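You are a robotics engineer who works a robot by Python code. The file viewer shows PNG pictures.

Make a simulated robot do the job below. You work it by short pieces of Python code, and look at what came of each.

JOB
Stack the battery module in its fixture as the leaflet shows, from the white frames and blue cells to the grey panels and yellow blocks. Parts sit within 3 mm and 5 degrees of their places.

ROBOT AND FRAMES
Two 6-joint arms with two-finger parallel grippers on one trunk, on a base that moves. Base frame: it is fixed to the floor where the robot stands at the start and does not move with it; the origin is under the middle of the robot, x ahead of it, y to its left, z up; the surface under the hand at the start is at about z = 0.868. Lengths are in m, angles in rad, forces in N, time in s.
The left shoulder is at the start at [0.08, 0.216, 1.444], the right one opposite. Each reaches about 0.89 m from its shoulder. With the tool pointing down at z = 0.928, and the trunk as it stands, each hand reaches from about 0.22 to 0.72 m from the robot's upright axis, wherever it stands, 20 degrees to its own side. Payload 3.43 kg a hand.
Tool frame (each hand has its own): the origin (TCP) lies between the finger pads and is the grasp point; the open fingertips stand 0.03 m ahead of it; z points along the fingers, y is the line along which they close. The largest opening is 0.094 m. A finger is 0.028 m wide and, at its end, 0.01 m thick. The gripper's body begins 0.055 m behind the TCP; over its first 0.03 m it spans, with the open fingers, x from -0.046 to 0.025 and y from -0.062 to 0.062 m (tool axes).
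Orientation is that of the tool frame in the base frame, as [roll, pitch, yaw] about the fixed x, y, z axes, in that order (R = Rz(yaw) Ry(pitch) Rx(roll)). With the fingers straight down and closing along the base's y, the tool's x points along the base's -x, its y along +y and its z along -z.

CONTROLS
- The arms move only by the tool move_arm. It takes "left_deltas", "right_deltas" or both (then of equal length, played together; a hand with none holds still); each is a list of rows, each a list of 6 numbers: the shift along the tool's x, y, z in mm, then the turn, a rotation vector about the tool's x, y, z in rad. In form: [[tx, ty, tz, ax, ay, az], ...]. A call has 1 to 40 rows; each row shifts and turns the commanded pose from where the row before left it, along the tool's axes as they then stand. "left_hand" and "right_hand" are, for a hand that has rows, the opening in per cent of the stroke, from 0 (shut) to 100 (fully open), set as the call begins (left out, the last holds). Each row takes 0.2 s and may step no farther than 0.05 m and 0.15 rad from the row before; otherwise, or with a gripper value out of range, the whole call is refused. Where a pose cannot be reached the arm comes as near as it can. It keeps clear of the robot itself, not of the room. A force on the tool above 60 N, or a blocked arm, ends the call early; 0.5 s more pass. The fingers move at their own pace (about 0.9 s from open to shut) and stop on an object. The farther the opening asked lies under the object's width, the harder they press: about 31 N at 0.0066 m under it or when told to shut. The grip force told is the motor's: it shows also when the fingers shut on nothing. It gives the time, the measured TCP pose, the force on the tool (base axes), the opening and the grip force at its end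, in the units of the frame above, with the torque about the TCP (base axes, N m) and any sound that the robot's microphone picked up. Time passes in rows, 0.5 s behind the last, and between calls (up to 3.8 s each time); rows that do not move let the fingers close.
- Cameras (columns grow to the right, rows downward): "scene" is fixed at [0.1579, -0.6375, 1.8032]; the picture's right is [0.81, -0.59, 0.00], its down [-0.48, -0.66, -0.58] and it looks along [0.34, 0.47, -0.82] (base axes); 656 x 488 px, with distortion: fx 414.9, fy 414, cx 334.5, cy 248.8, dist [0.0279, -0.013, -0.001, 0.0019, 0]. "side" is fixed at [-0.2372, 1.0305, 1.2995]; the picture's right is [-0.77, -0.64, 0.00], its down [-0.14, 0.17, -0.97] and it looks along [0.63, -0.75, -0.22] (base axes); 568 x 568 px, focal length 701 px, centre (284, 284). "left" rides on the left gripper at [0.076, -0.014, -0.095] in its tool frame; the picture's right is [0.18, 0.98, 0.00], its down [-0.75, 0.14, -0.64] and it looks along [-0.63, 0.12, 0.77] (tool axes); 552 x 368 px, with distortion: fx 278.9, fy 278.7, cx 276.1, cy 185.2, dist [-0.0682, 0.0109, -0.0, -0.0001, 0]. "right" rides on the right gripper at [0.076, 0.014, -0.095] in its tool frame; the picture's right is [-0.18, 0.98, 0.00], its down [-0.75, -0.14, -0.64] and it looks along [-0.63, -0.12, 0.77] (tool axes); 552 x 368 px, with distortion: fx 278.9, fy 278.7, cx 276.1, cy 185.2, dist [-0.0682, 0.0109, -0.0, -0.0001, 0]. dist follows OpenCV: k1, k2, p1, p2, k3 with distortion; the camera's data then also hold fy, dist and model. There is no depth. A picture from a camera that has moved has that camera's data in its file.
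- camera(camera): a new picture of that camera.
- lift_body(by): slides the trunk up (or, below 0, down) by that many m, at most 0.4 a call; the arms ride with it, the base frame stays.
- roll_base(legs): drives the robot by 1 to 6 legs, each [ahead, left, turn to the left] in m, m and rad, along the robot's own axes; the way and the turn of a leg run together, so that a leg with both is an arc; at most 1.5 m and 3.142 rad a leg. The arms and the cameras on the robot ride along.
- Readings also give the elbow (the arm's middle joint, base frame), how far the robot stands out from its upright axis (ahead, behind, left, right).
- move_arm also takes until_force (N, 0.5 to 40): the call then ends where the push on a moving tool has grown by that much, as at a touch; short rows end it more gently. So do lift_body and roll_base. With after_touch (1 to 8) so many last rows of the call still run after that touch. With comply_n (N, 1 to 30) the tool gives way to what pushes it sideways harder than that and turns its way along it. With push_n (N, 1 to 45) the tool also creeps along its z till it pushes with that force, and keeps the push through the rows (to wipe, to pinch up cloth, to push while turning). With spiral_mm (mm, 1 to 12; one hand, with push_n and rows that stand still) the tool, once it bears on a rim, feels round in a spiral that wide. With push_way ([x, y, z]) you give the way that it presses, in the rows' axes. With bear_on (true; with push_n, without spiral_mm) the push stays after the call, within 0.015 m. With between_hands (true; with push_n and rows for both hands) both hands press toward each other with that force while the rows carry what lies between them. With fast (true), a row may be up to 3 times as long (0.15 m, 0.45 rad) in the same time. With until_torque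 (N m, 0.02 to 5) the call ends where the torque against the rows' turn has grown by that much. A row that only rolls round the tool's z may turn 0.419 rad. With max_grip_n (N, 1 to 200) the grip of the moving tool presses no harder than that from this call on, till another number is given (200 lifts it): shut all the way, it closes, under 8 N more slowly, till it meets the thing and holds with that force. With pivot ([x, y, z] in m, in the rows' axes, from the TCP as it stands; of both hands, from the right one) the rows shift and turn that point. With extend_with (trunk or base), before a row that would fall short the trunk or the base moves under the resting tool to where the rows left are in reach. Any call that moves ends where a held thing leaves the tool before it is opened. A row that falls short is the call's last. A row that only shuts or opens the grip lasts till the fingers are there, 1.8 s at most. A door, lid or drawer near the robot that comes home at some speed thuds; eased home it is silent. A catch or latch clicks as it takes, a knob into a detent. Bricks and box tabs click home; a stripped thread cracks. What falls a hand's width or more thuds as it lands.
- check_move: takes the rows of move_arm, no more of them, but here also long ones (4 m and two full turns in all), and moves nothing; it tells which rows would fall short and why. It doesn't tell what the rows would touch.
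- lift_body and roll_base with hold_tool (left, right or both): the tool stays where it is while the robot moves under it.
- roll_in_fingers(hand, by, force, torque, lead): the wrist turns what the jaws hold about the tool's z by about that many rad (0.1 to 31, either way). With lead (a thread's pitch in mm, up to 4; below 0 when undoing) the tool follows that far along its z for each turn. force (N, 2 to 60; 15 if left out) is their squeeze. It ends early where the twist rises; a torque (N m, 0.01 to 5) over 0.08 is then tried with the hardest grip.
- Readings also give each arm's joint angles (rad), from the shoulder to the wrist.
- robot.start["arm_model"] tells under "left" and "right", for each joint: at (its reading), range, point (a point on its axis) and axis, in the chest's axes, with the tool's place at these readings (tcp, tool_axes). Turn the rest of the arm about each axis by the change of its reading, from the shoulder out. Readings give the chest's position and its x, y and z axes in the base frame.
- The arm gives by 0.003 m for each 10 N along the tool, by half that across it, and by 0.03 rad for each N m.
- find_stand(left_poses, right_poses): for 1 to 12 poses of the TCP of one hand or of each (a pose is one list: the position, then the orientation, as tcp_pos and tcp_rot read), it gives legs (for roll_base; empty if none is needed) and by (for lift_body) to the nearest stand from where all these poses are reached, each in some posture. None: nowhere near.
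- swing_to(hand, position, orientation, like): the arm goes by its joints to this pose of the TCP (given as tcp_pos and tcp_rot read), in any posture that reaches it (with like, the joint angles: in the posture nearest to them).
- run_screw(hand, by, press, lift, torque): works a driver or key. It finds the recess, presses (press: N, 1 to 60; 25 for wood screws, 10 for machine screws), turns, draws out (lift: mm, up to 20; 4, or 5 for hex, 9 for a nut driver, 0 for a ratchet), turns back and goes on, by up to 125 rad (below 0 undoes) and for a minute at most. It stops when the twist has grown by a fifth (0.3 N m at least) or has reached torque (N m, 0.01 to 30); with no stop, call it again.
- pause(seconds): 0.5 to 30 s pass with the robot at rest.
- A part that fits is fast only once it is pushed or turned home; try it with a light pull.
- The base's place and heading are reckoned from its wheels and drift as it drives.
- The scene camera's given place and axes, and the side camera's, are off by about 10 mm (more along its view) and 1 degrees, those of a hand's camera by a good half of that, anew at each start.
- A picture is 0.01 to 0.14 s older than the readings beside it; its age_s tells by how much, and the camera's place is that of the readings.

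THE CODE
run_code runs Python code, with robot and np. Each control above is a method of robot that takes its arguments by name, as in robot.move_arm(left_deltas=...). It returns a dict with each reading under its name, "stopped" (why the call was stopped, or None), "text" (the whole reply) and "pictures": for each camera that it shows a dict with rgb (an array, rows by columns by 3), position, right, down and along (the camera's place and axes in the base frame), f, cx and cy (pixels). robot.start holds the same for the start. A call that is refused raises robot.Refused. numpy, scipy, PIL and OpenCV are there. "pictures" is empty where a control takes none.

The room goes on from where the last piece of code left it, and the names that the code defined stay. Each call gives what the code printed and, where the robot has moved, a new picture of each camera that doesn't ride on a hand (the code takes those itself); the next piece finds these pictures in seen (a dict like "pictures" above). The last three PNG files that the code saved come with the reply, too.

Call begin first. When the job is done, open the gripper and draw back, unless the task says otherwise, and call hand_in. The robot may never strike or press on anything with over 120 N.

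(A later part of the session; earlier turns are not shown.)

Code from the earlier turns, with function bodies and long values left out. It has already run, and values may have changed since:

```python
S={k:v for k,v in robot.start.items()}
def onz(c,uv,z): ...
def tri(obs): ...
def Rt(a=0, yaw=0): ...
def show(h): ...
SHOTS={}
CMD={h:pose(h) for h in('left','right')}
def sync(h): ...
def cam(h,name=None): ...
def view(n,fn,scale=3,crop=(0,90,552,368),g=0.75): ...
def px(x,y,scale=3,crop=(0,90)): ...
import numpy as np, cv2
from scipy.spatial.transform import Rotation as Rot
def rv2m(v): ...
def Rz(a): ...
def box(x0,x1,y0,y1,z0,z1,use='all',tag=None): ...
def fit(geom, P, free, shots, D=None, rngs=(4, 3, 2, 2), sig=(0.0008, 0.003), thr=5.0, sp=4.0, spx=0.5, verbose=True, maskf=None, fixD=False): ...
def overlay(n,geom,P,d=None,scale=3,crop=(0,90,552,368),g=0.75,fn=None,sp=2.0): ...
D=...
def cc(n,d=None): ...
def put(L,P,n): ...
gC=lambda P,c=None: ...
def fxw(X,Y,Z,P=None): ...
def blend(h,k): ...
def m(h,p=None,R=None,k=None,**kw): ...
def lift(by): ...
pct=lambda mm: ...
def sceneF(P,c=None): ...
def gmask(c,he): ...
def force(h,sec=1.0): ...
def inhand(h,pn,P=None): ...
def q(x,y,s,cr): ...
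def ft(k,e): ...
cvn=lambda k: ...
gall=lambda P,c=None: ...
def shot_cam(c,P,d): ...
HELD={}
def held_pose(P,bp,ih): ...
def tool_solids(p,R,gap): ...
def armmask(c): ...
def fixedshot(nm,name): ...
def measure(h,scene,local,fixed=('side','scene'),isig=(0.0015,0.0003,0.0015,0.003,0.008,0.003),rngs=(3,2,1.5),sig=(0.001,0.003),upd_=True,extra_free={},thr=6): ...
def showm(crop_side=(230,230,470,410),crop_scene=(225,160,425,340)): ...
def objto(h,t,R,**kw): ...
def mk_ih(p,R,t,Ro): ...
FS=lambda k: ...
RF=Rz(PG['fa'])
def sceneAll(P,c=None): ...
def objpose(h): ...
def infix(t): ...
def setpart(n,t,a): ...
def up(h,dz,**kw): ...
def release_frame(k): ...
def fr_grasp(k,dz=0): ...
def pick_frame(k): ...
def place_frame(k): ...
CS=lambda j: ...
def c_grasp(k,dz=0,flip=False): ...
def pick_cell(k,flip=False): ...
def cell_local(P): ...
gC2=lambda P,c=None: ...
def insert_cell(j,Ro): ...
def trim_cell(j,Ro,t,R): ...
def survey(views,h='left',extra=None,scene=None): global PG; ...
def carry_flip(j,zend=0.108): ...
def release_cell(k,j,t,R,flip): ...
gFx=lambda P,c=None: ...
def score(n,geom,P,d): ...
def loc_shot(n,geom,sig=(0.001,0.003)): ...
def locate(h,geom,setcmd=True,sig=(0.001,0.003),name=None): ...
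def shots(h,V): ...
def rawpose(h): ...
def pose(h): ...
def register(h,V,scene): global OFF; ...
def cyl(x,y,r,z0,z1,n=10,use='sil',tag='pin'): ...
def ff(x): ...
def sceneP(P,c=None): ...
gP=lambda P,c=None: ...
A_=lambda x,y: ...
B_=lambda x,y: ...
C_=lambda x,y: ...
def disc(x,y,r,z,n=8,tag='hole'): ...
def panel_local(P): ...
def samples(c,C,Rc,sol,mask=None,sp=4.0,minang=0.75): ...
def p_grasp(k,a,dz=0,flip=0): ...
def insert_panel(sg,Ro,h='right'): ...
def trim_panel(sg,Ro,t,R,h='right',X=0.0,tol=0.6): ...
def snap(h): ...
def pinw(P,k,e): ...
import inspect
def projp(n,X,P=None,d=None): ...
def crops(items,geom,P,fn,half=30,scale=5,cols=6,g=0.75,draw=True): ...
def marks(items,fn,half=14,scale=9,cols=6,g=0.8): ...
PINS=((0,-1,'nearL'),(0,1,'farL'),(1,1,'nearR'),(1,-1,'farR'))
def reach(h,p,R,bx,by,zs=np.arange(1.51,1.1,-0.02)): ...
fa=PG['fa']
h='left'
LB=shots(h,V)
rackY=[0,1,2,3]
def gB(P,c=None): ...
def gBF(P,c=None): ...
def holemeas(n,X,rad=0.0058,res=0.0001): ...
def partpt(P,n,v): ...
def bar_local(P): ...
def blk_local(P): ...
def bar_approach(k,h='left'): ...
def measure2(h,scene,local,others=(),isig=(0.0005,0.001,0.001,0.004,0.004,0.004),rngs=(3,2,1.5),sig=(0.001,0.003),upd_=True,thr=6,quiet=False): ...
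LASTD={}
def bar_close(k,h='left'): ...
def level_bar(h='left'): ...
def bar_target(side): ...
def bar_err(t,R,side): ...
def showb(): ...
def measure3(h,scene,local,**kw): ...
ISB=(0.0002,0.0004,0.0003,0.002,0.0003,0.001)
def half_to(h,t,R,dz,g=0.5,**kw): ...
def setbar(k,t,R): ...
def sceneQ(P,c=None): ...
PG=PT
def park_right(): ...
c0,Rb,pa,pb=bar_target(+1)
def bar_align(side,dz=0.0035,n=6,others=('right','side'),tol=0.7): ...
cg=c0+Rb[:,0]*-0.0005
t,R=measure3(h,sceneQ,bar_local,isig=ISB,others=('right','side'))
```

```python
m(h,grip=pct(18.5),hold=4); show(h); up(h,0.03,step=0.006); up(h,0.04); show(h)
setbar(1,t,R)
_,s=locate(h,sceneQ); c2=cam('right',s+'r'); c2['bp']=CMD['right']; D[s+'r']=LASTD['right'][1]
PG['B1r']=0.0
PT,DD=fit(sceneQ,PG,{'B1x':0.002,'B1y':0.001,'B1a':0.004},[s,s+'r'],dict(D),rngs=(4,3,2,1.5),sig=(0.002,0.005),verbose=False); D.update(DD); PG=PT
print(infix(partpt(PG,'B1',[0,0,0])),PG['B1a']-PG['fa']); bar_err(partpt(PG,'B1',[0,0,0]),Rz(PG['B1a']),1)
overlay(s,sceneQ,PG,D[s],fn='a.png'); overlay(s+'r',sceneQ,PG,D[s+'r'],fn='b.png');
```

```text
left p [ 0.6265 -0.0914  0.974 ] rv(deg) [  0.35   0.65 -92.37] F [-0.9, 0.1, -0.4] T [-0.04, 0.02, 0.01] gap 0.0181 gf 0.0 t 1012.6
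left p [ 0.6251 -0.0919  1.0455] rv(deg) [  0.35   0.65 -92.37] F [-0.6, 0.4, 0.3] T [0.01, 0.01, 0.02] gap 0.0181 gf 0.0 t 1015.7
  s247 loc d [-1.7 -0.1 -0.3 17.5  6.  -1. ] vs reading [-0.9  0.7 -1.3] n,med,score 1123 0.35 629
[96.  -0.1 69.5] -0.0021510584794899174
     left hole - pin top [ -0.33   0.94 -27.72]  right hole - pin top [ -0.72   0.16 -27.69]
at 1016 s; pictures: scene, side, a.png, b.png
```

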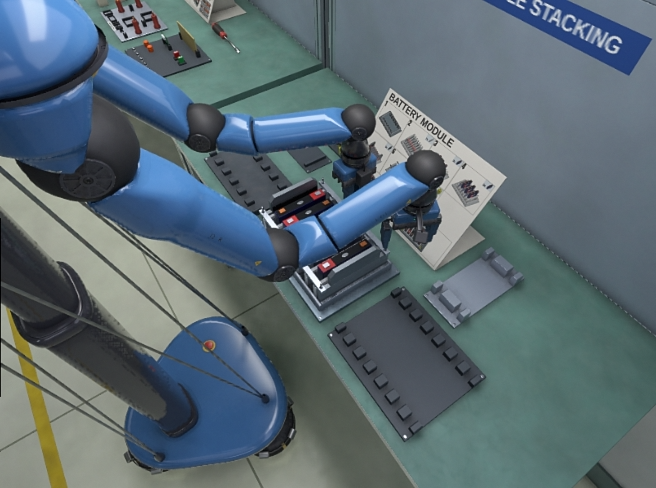

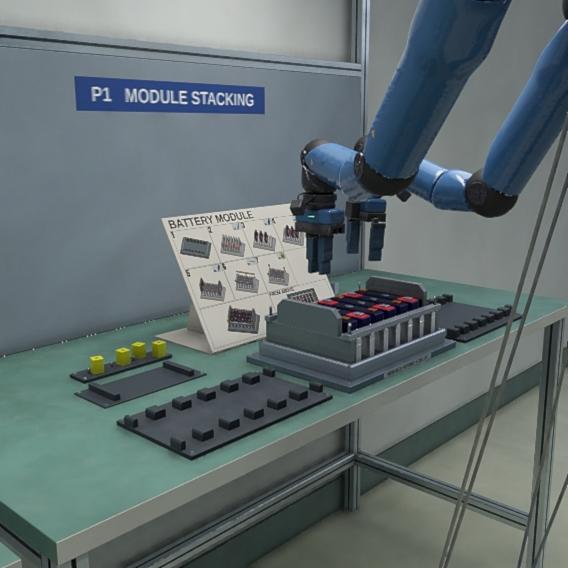

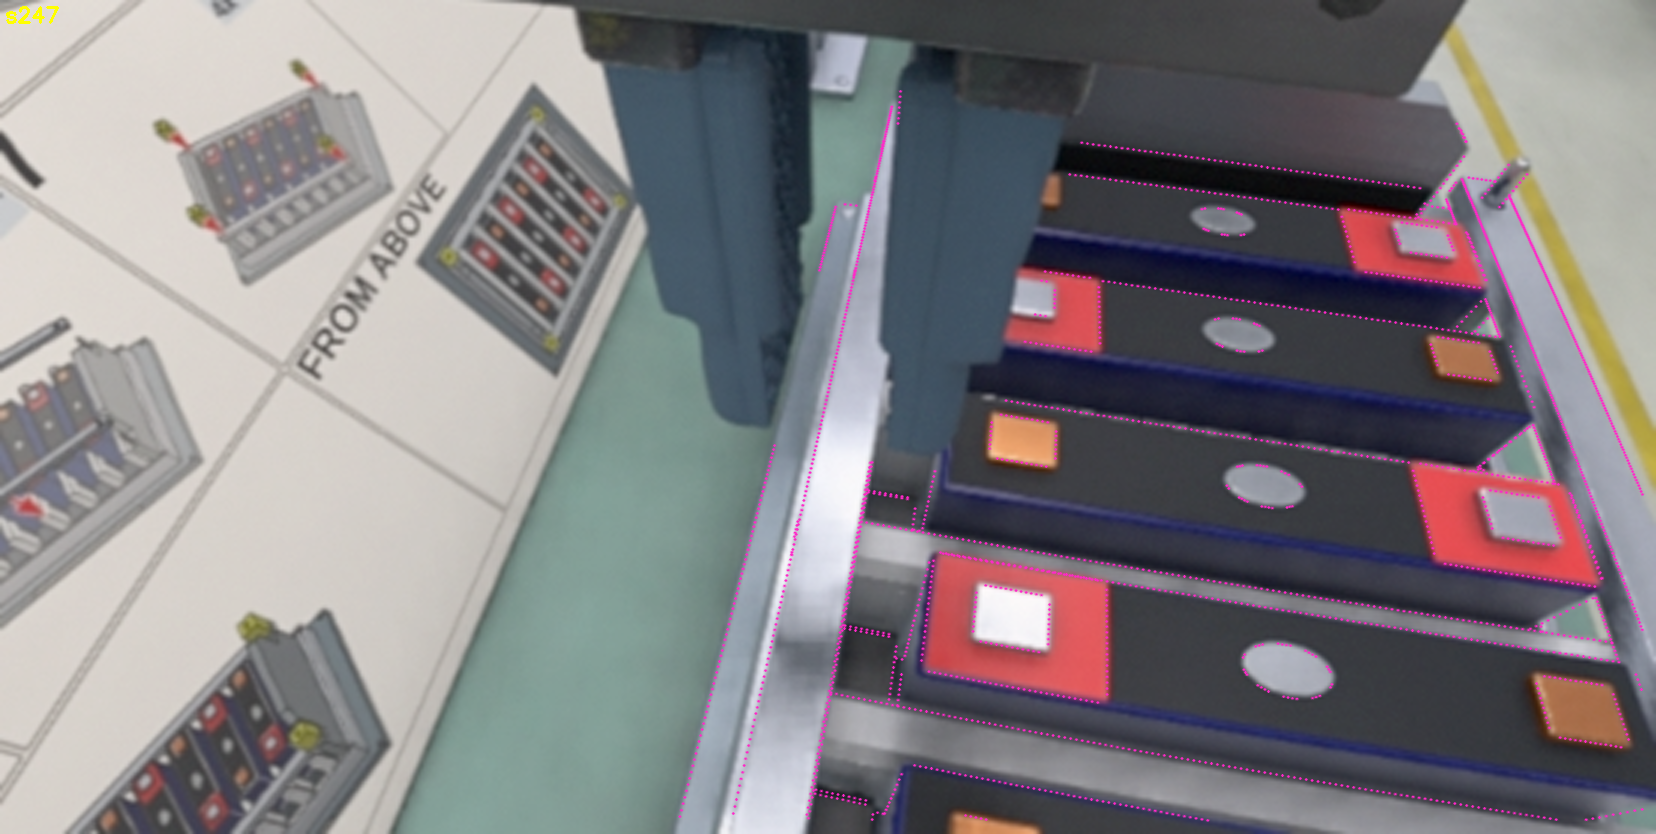

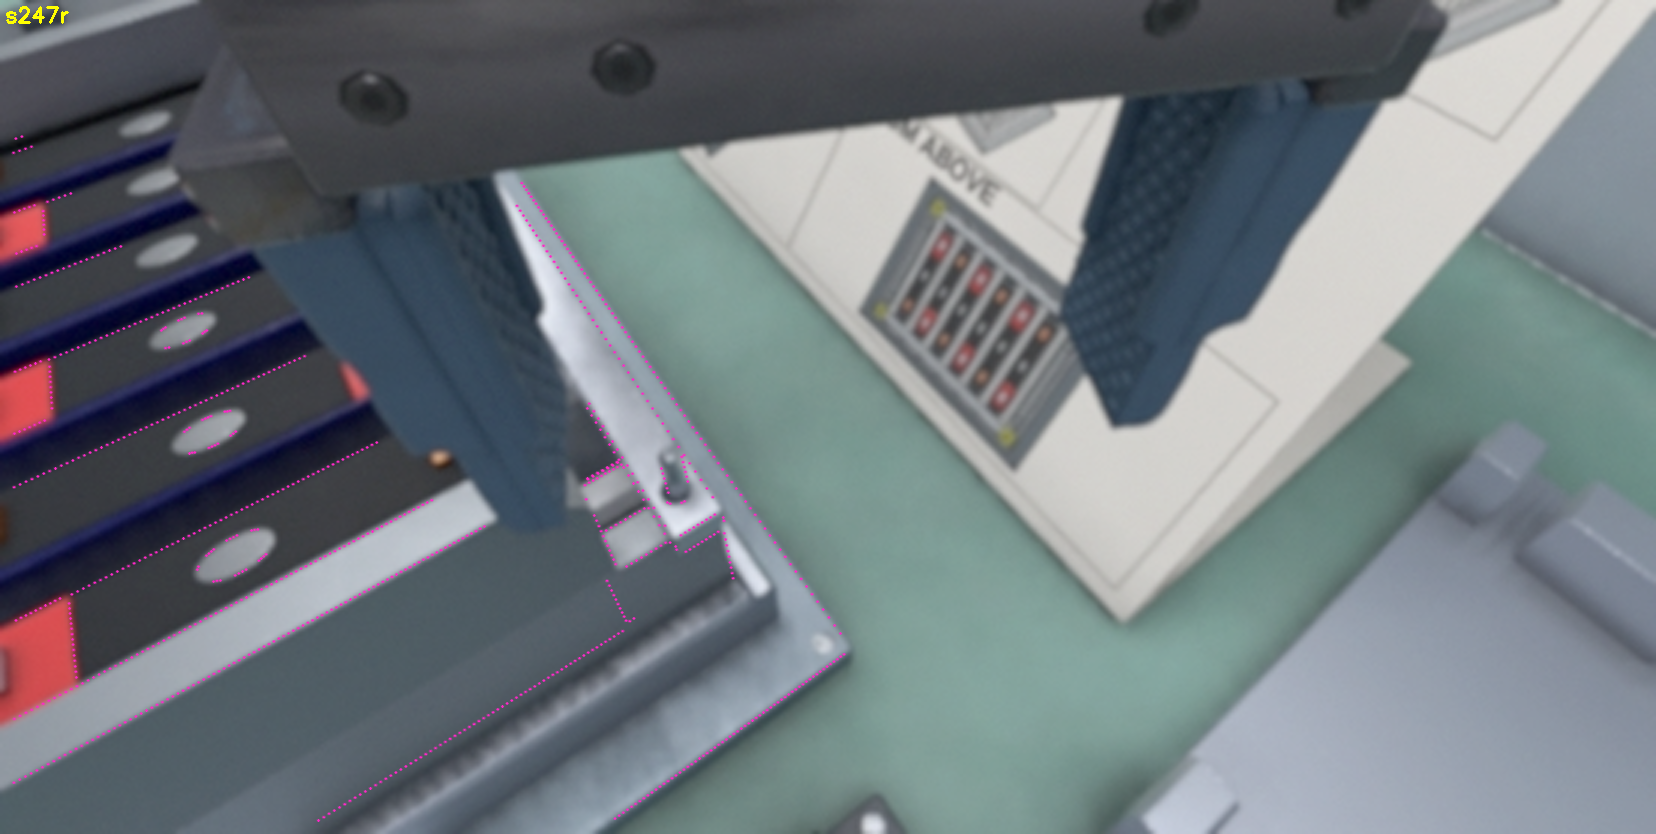

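```python
m('right',[0.62,-0.34,1.10],Rt(0.25,0.5)); m('right',[0.55,-0.42,1.2],Rt(0.5,-0.1))
bx,by=S['chest position'][:2]
PINW={lab:pinw(PG,k,e) for k,e,lab in PINS}
for tl in(0.3,0.4,0.5):
    T={}
    for k in range(4): T[f'Y{k}']=(partpt(PG,f'Y{k}',[0,0,0.042]),Rt(tl,PG[f'Y{k}a'])); 
    T['Y2up']=(partpt(PG,'Y2',[0,0,0.10]),Rt(tl,0))
    for lab,p in PINW.items(): T[lab]=(p+[0,0,0.025],Rt(tl,fa)); T[lab+'up']=(p+[0,0,0.08],Rt(tl,fa))
    print(tl,{k:(lambda r:None if r is None else tuple(map(float,r)))(reach('left',*v,bx,by)) for k,v in T.items()})
```

```text
0.3 {'Y0': (1.11, 1.35), 'Y1': (1.11, 1.39), 'Y2': (1.11, 1.37), 'Y3': (1.11, 1.41), 'Y2up': (1.11, 1.43), 'nearL': (1.39, 1.51), 'nearLup': (1.45, 1.51), 'farL': (1.33, 1.51), 'farLup': (1.39, 1.51), 'nearR': (1.35, 1.51), 'nearRup': (1.41, 1.51), 'farR': (1.17, 1.47), 'farRup': (1.23, 1.51)}
0.4 {'Y0': (1.11, 1.39), 'Y1': (1.11, 1.41), 'Y2': (1.11, 1.39), 'Y3': (1.11, 1.43), 'Y2up': (1.11, 1.45), 'nearL': (1.37, 1.51), 'nearLup': (1.43, 1.51), 'farL': (1.31, 1.51), 'farLup': (1.35, 1.51), 'nearR': (1.33, 1.51), 'nearRup': (1.39, 1.51), 'farR': (1.15, 1.49), 'farRup': (1.21, 1.51)}
0.5 {'Y0': (1.11, 1.41), 'Y1': (1.11, 1.43), 'Y2': (1.11, 1.41), 'Y3': (1.11, 1.45), 'Y2up': (1.11, 1.49), 'nearL': (1.33, 1.51), 'nearLup': (1.39, 1.51), 'farL': (1.27, 1.51), 'farLup': (1.33, 1.51), 'nearR': (1.31, 1.51), 'nearRup': (1.37, 1.51), 'farR': (1.11, 1.51), 'farRup': (1.17, 1.51)}
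at 1020 s; pictures: scene, side
```

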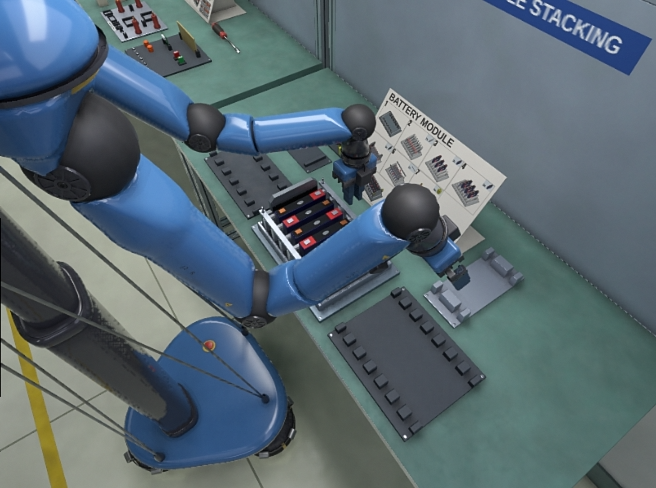

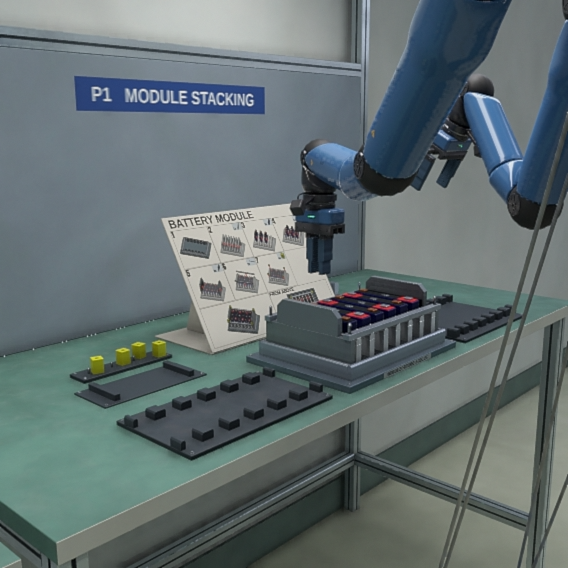

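```python
print(S['right_elbow'])
for a,b in(((435,285),(246,253)),((290,520),(77,468))):
    print(tri([(cc('s225'),px(*a)),(cc('s192'),px(*b))]))
print(tri([(cc('s181'),px(313,557,4,(20,180))),(cc('s192'),px(372,103)),(cc('s188'),px(961,162,3,(46,130)))]))
view('s181','a.png',6,(0,190,240,368)); view('s189','b.png',6,(100,110,400,230))
```

```text
[0.2552, -0.2757, 1.1666]
(array([0.8273, 0.2857, 0.8766]), [array([ 0., -0.]), array([-0.,  0.])])
(array([0.8321, 0.3347, 0.8732]), [array([ 0. , -0.1]), array([-0. ,  0.1])])
(array([0.8258, 0.2353, 0.876 ]), [array([ 0.2, -0.2]), array([0., 0.]), array([-0.2, -0.1])])
at 1020 s; pictures: a.png, b.png
```

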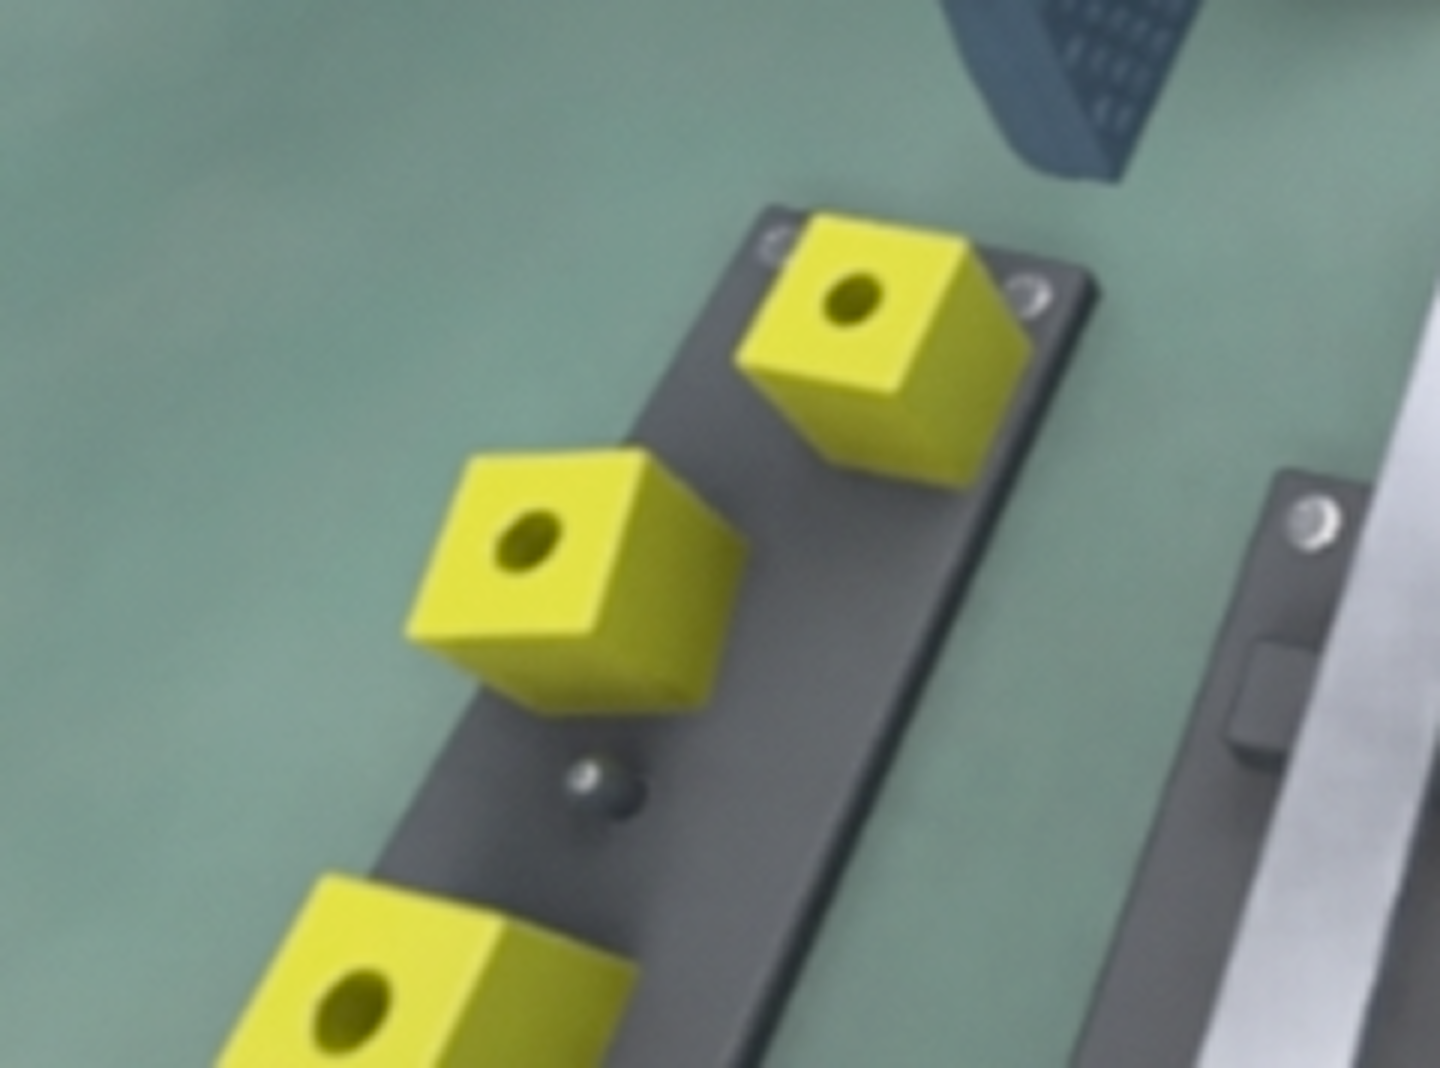

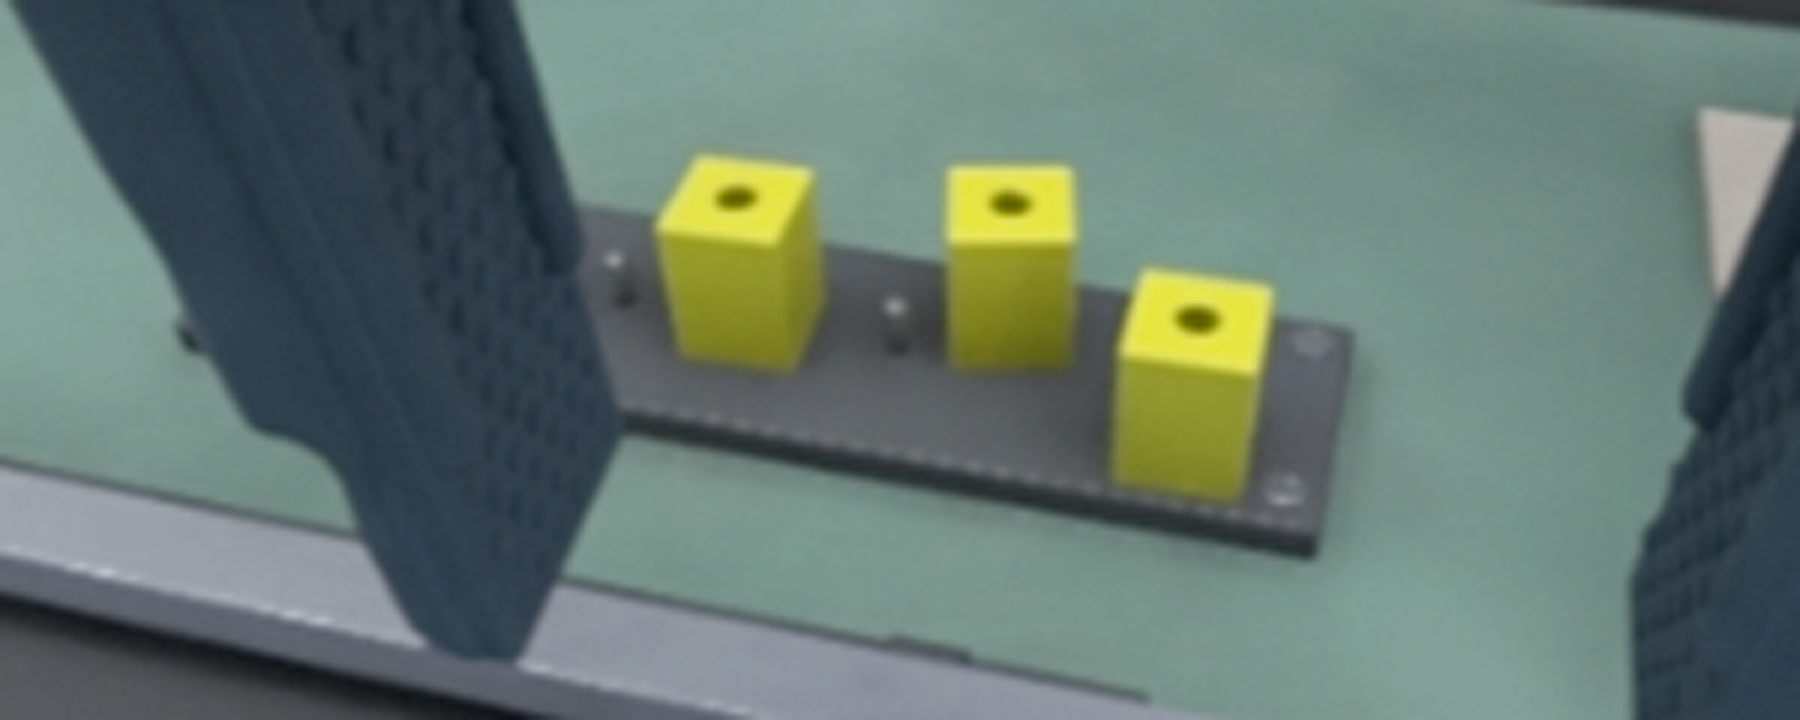

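```python
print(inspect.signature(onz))
cs=[onz(cc('s181'),px(765,207,6,(0,190)),0.868),onz(cc('s181'),px(1088,268,6,(0,190)),0.868),onz(cc('s225'),px(112,655),0.868),onz(cc('s225'),px(388,730),0.868)]
print(np.round(cs,4)); c_=np.mean(cs,0)
PG.update({'Tx':c_[0],'Ty':c_[1],'Ta':-0.043,'Tw':np.linalg.norm(cs[2]-cs[3]),'Tl':np.linalg.norm(cs[1]-cs[3]),'Tz':0.868,'Tt':0.005})
def trayY(P): return put([box(-P['Tw']/2,P['Tw']/2,-P['Tl']/2,P['Tl']/2,-P['Tt'],0,use='sil',tag='tray')],P,'T')
def gBall(P,c=None):
    L=trayY(P)+sum([put(blk_local(P),P,f'Y{k}') for k in range(4)],[])
    return L+sum([put(bar_local(P),B_0,f'B{k}') for k in(0,1)],[])
B_0={'B0x':0.70091,'B0y':0.29611,'B0a':-0.04284,'B1x':0.74489,'B1y':0.29418,'B1a':-0.04242,'Bz':0.87575}
PT,DD=fit(gBall,PG,{'Tx':0.002,'Ty':0.002,'Ta':0.02,'Tw':0.002,'Tl':0.002,'Tt':0.002},LB,dict(D),rngs=(4,3,2,1.5),verbose=False,sp=3); PG=PT
print({k:round(float(PG[k]),4) for k in PG if k[0]=='T'},fit.last)
def gY(P,c=None): return trayY(P)+sum([put(blk_local(P),P,f'Y{k}') for k in rackY],[])
TL=0.4
def blk_grasp(k,xo=-0.002,zo=0.018):
    n=f'Y{k}'; Rg=Rt(TL,PG[n+'a']); return partpt(PG,n,[0,0,PG['Yh']])-Rg@np.array([xo,0,zo]),Rg
def to_tray(k,h='left'):
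    p,Rg=blk_grasp(k); m(h,[0.66,0.20,1.10],Rt(TL,0),grip=pct(30)); m(h,[0.77,p[1],1.12],Rg); lift(-(S['chest position'][2]-1.35))
def blk_approach(k,h='left',op=28,**kw):
    p,Rg=blk_grasp(k,**kw)
    m(h,p+[0,0,0.045],Rg,grip=pct(op),step=0.02); sync(h); locate(h,gY)
    m(h,p+[0,0,0.022],Rg,step=0.008); locate(h,gY); e=CMD[h]; print('err',((e[0]-p)*1000).round(1))
    assert np.abs(e[0]-p)[:2].max()<0.003
    r=m(h,p,Rg,step=0.005,until_force=4); assert not r['stopped']
    _,s=locate(h,gY); e=CMD[h]; print('err',((e[0]-p)*1000).round(1),(Rot.from_matrix(e[1]@Rg.T).as_rotvec()*1000).round(1))
    return p,Rg,s
m(h,[0.62,-0.02,1.07],Rt(0.1,-0.9)); to_tray(0); show('right'); print(S['right_elbow'],S['left_elbow'])
p,Rg,s=blk_approach(0); overlay(s,gY,PG,D[s],fn='a.png');
```

```text
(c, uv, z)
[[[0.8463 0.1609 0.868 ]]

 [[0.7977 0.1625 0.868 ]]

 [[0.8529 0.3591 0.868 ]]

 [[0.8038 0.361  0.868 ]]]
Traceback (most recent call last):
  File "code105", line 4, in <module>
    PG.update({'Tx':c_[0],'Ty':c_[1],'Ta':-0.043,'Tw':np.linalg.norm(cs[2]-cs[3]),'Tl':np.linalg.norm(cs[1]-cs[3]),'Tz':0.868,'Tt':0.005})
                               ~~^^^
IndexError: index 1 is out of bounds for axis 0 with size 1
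at 1020 s; pictures: none, as the robot has not moved
```

```python
cs=np.array(cs).reshape(4,3); c_=cs.mean(0)
PG.update({'Tx':c_[0],'Ty':c_[1],'Ta':-0.04,'Tw':np.linalg.norm(cs[2]-cs[3]),'Tl':np.linalg.norm(cs[1]-cs[3]),'Tz':0.868,'Tt':0.005})
def trayY(P): return put([box(-P['Tw']/2,P['Tw']/2,-P['Tl']/2,P['Tl']/2,-P['Tt'],0,use='sil',tag='tray')],P,'T')
B_0={'B0x':0.70091,'B0y':0.29611,'B0a':-0.04284,'B1x':0.74489,'B1y':0.29418,'B1a':-0.04242,'Bz':0.87575}
def gBall(P,c=None):
    L=trayY(P)+sum([put(blk_local(P),P,f'Y{k}') for k in range(4)],[])
    return L+sum([put(bar_local(P),B_0,f'B{k}') for k in(0,1)],[])
PT,DD=fit(gBall,PG,{'Tx':0.002,'Ty':0.002,'Ta':0.02,'Tw':0.002,'Tl':0.002,'Tt':0.002},LB,dict(D),rngs=(4,3,2,1.5),verbose=False,sp=3); PG=PT
print({k:round(float(PG[k]),4) for k in PG if k[0]=='T'},fit.last)
def gY(P,c=None): return trayY(P)+sum([put(blk_local(P),P,f'Y{k}') for k in rackY],[])
TL=0.4
def blk_grasp(k,xo=-0.002,zo=0.018):
    n=f'Y{k}'; Rg=Rt(TL,PG[n+'a']); return partpt(PG,n,[0,0,PG['Yh']])-Rg@np.array([xo,0,zo]),Rg
def to_tray(k,h='left'):
    p,Rg=blk_grasp(k); m(h,[0.66,0.20,1.10],Rt(TL,0),grip=pct(30)); m(h,[0.77,max(p[1],0.24),1.12],Rg); lift(-(S['chest position'][2]-1.35))
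def blk_approach(k,h='left',op=28,**kw):
    p,Rg=blk_grasp(k,**kw)
    m(h,p+[0,0,0.045],Rg,grip=pct(op),step=0.02); sync(h); locate(h,gY)
    m(h,p+[0,0,0.022],Rg,step=0.008); locate(h,gY); e=CMD[h]; print('err',((e[0]-p)*1000).round(1))
    assert np.abs(e[0]-p)[:2].max()<0.003
    r=m(h,p,Rg,step=0.005,until_force=4); assert not r['stopped']
    _,s=locate(h,gY); e=CMD[h]; print('err',((e[0]-p)*1000).round(1),(Rot.from_matrix(e[1]@Rg.T).as_rotvec()*1000).round(1))
    return p,Rg,s
m(h,[0.62,-0.02,1.07],Rt(0.1,-0.9)); to_tray(0); show('right'); print(S['right_elbow'],S['left_elbow'])
p,Rg,s=blk_approach(0); overlay(s,gY,PG,D[s],fn='a.png');
```

```text
{'Tx': 0.8264, 'Ty': 0.2609, 'Ta': -0.0421, 'Tw': 0.0486, 'Tl': 0.1998, 'Tz': 0.868, 'Tt': 0.0077} (6677, np.float64(0.09658876220584078))
trunk [-0.682, 0.158] None
right p [ 0.5493 -0.4214  1.0468] rv(deg) [ -1.54 -28.45  -5.76] F [-0.3, 0.0, 0.7] T [-0.03, 0.02, 0.03] gap 0.0937 gf 0.0 t 1030.6
[0.2542, -0.2783, 1.0117] [0.3904, 0.2864, 1.0911]
  s248 loc d [ 0.2  0.4 -0.1  2.7  0.9  0.3] vs reading [ 0.2  0.4 -0.1] n,med,score 370 0.17 270
  s249 loc d [-0.  -0.6 -1.2  2.2 -1.3  0.9] vs reading [ 1.3  0.8 -0.4] n,med,score 388 0.2 259
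err [-0.  -0.6 20.8]
  s250 loc d [ 0.7 -0.2 -0.2  2.4  1.   1. ] vs reading [ 0.8 -0.2 -0.6] n,med,score 391 0.24 254
err [ 0.7 -0.2 -0.2] [2.4 1.  1. ]
at 1036 s; pictures: scene, side, a.png
```

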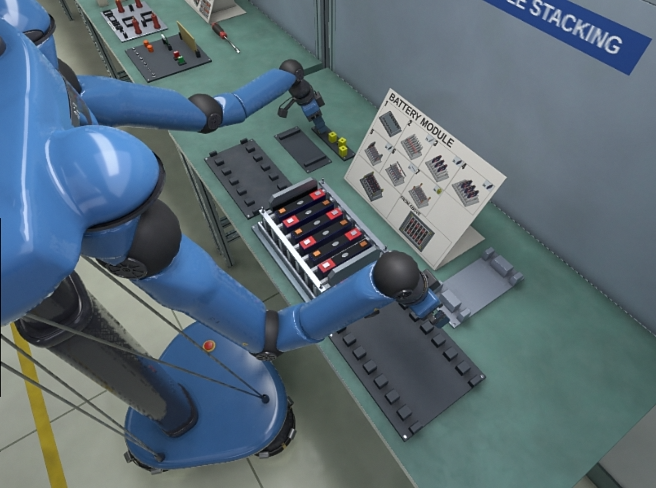

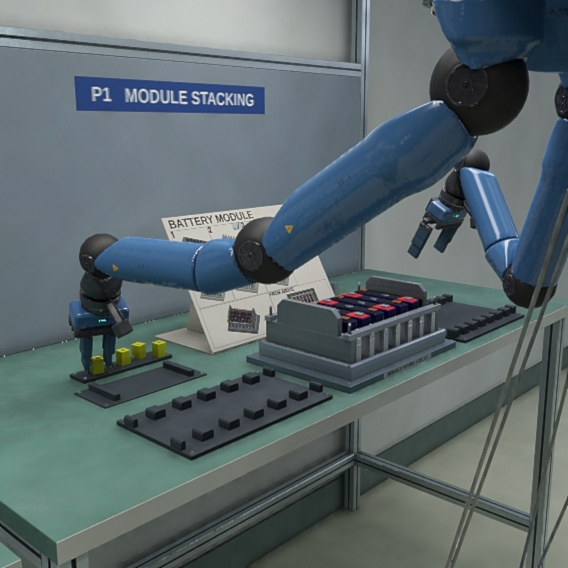

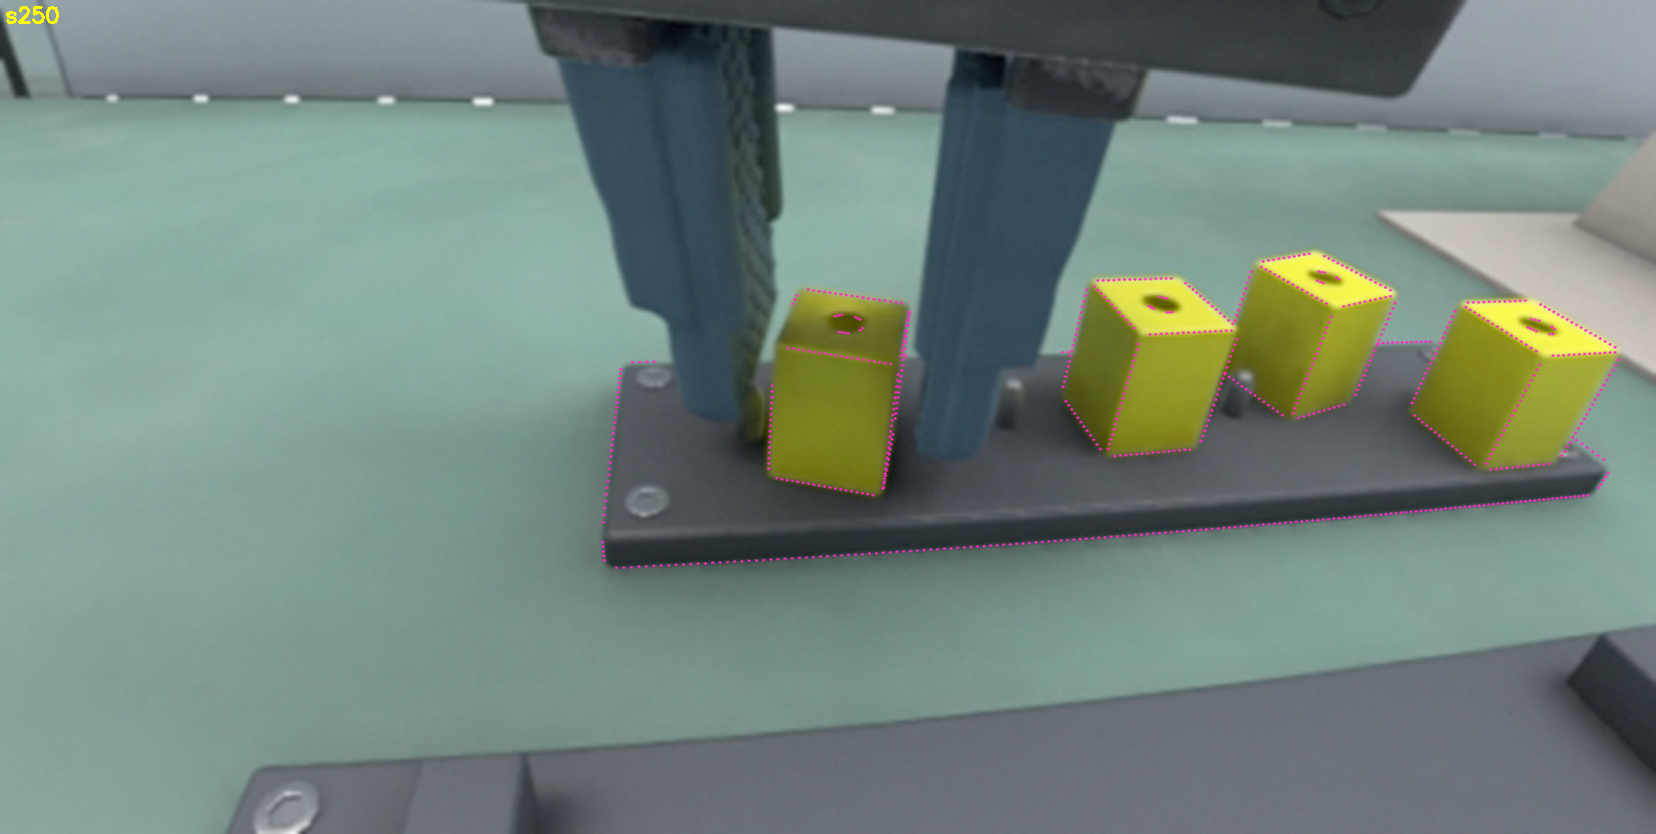

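```python
def blk_close(k,h='left',force=15):
    n=f'Y{k}'; m(h,grip=0,hold=7,max_grip_n=force); show(h)
    p,R=CMD[h]; HELD[h]=mk_ih(p,R,partpt(PG,n,[0,0,0]),Rz(PG[n+'a'])); rackY.remove(k)
    t,R=measure2(h,gY,blk_local,isig=(0.0004,0.0005,0.0002,0.005,0.005,0.005)); print(t,HELD[h][0]*1000)
    up(h,0.02,step=0.005); show(h)
    t,R=measure2(h,gY,blk_local,isig=(0.0003,0.0003,0.0002,0.005,0.01,0.005),others=('side',)); print(t,HELD[h][0]*1000,Rot.from_matrix(R).as_rotvec()*1000)
blk_close(0)
n,geom,PP,sh=measure.last; overlay(n,geom,PP,D[n],5,(180,130,420,300),fn='a.png'); overlay(sh[1],geom,PP,D[sh[1]],9,(55,300,185,390),fn='b.png',sp=3);
```

```text
left p [0.8139 0.3242 0.9109] rv(deg) [ -4.26 -22.65 -20.61] F [-0.5, 0.0, -0.3] T [-0.01, -0.02, 0.0] gap 0.0196 gf 15.6 t 1038.4
  s251 d [-0.2 -0.1 -0.3  0.3  1.4  0. ] ih [ 0.1  0.1  0.2 -0.3  1.7  0. ] vs read [ 0.8 -0.2 -0.6] n,med 475 0.2
[0.8225 0.3213 0.868 ] [ 8.7732  0.1156 42.1938]
left p [0.8126 0.324  0.9315] rv(deg) [ -4.26 -22.65 -20.61] F [-0.3, -0.3, -0.8] T [0.01, -0.03, -0.01] gap 0.0196 gf 15.3 t 1040.3
  s252 d [-1.3 -0.3  1.2  0.2 -0.9  0.3] ih [-0.2 -0.   0.1 -0.1 12.8  0.3] vs read [ 0.8 -0.3 -0. ] n,med 600 0.2
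[0.821  0.321  0.8892] [ 8.9256  0.0731 42.0588] [   4.6022   14.7599 -362.5896]
at 1040 s; pictures: scene, side, a.png, b.png
```

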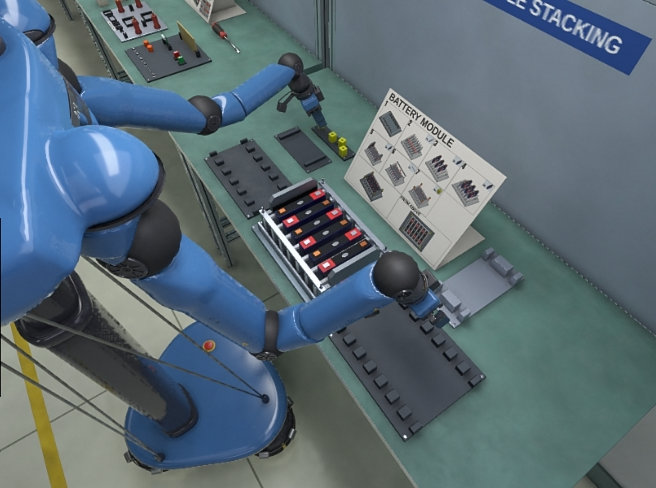

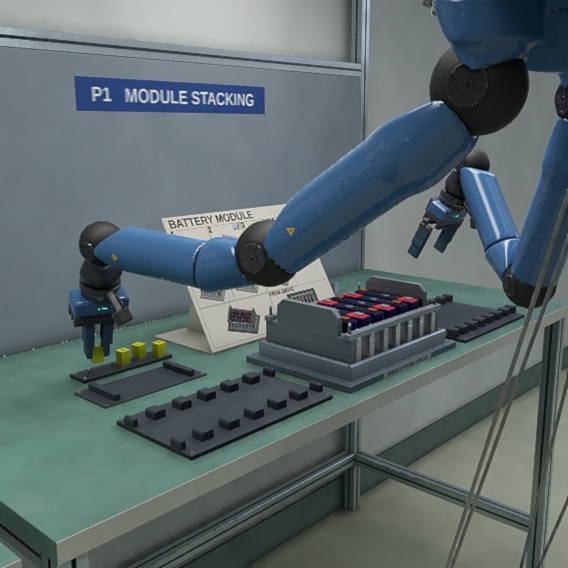

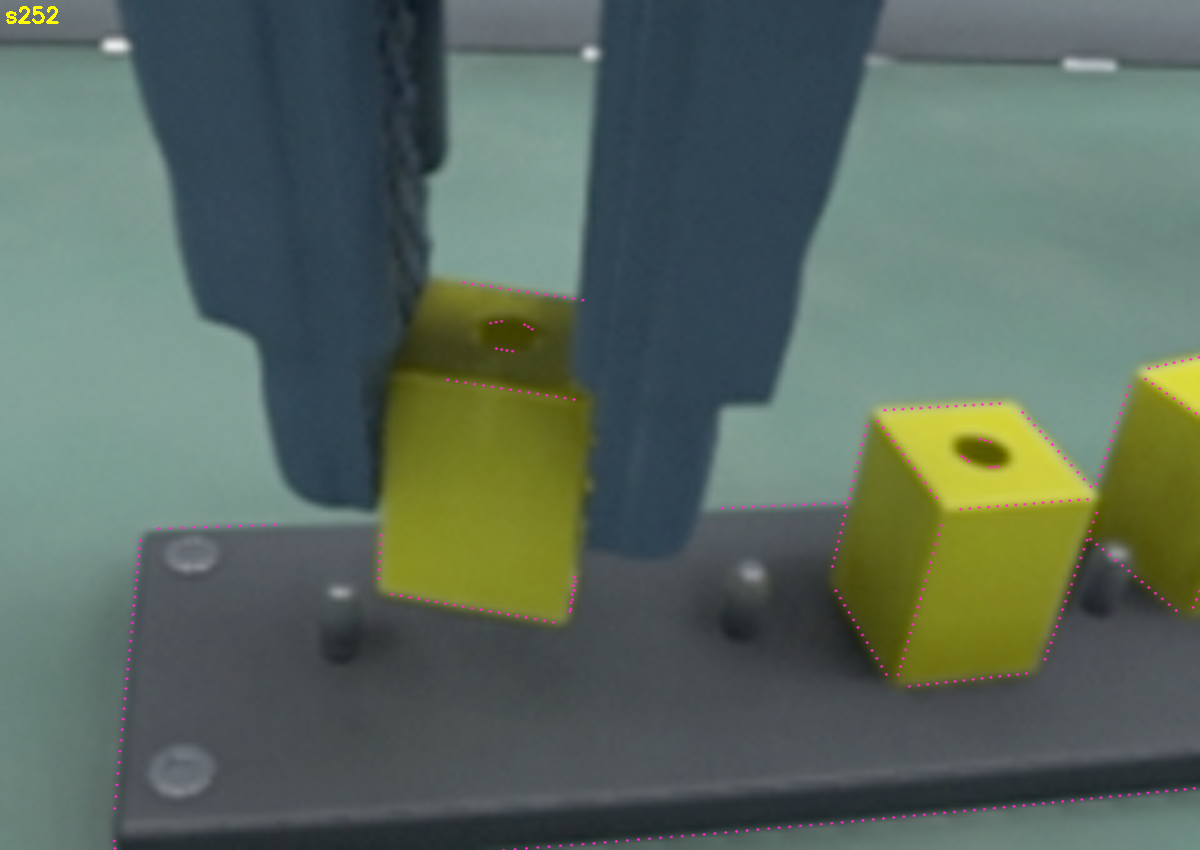

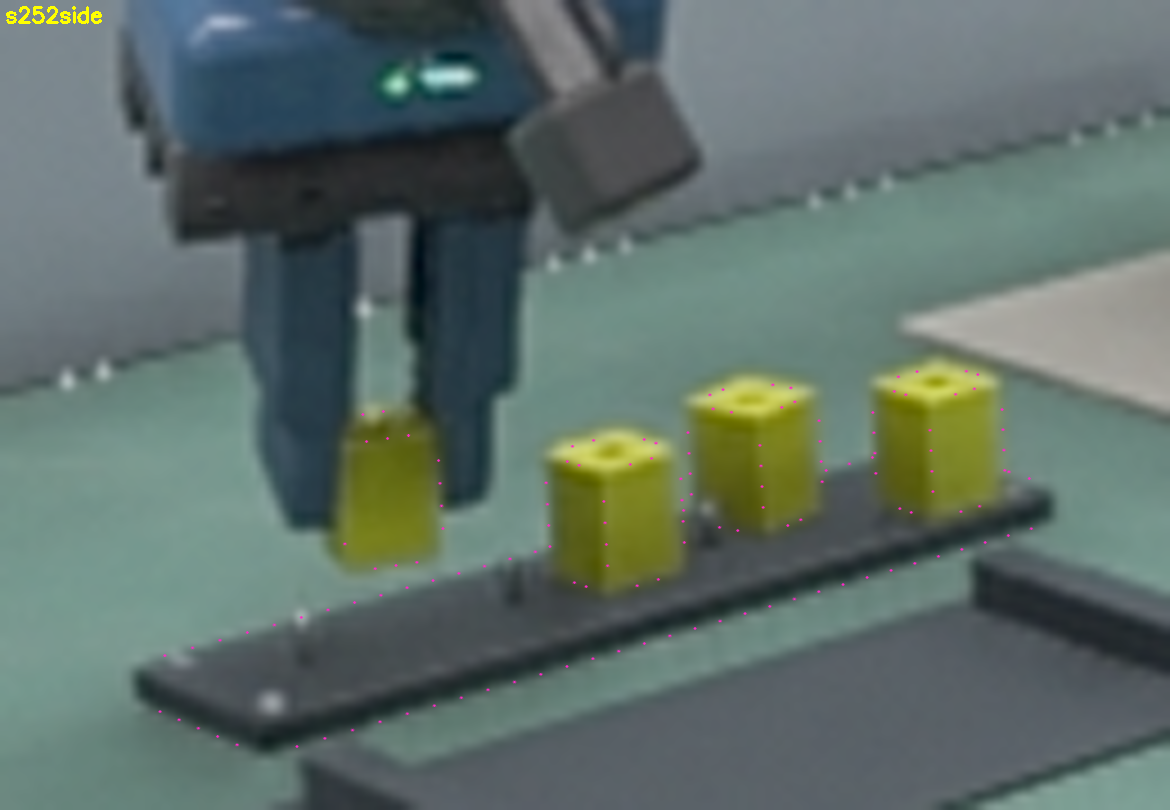

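```python
HELD[h]=(HELD[h][0],HELD[h][1]@rv2m([0,-0.0128,0]))
ISY=(0.0002,0.0002,0.0002,0.002,0.002,0.002)
def blk_err(t,R,lab):
    e=(t-PINW[lab])@RF*1000; rv=Rot.from_matrix(RF.T@R).as_rotvec()*1000; print('     hole - pin top',e.round(2),'rot',rv.round(0)); return e
def blk_carry(lab,h='left',ztr=1.505):
    lift(ztr-S['chest position'][2]); p=PINW[lab]
    t0,_=objpose(h); objto(h,[0.70,0.19,max(t0[2],1.03)],RF,step=0.03); sync(h); objto(h,[p[0],p[1],1.02],RF,step=0.025); sync(h)
    t,R=measure3(h,sceneQ,blk_local,isig=ISY,others=('side',)); blk_err(t,R,lab)
    objto(h,p+[0,0,0.010],RF,step=0.008,until_force=4)
    t,R=measure3(h,sceneQ,blk_local,isig=ISY,others=('side',)); blk_err(t,R,lab); return t,R
def showy(lab):
    n,geom,PP,sh=measure.last; overlay(n,geom,PP,D[n],fn='a.png')
    for s in sh[1:]:
        c=SHOTS[s]; u,v=projp(s,PINW[lab])[0]; H,W=c['rgb'].shape[:2]
        if s.endswith('side'): overlay(s,geom,PP,D[s],11,(int(u)-50,int(v)-40,int(u)+50,int(v)+30),fn='b.png',sp=2)
        if s.endswith('right'): overlay(s,geom,PP,D[s],fn='c.png')
t,R=blk_carry('nearL'); showy('nearL')
```

```text
trunk [-0.835, 0.005] None
  s254 d [-0.  -0.  -0.   0.1 -0.1 -0. ] ih [ 0.1  0.   0.   0.2 -0.  -0.1] vs read [-0.4 -0.8  0.9] n,med 1727 0.31
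     hole - pin top [ 0.35 -1.39 49.96] rot [5. 1. 2.]
  s256 d [-0.  -0.   0.   0.1 -0.2  0.3] ih [ 0.   0.   0.   0.2 -0.1 -0.1] vs read [0.7 0.8 0.4] n,med 1689 0.32
     hole - pin top [-0.36 -0.63  9.63] rot [5. 0. 2.]
at 1052 s; pictures: scene, side, a.png, b.png
```

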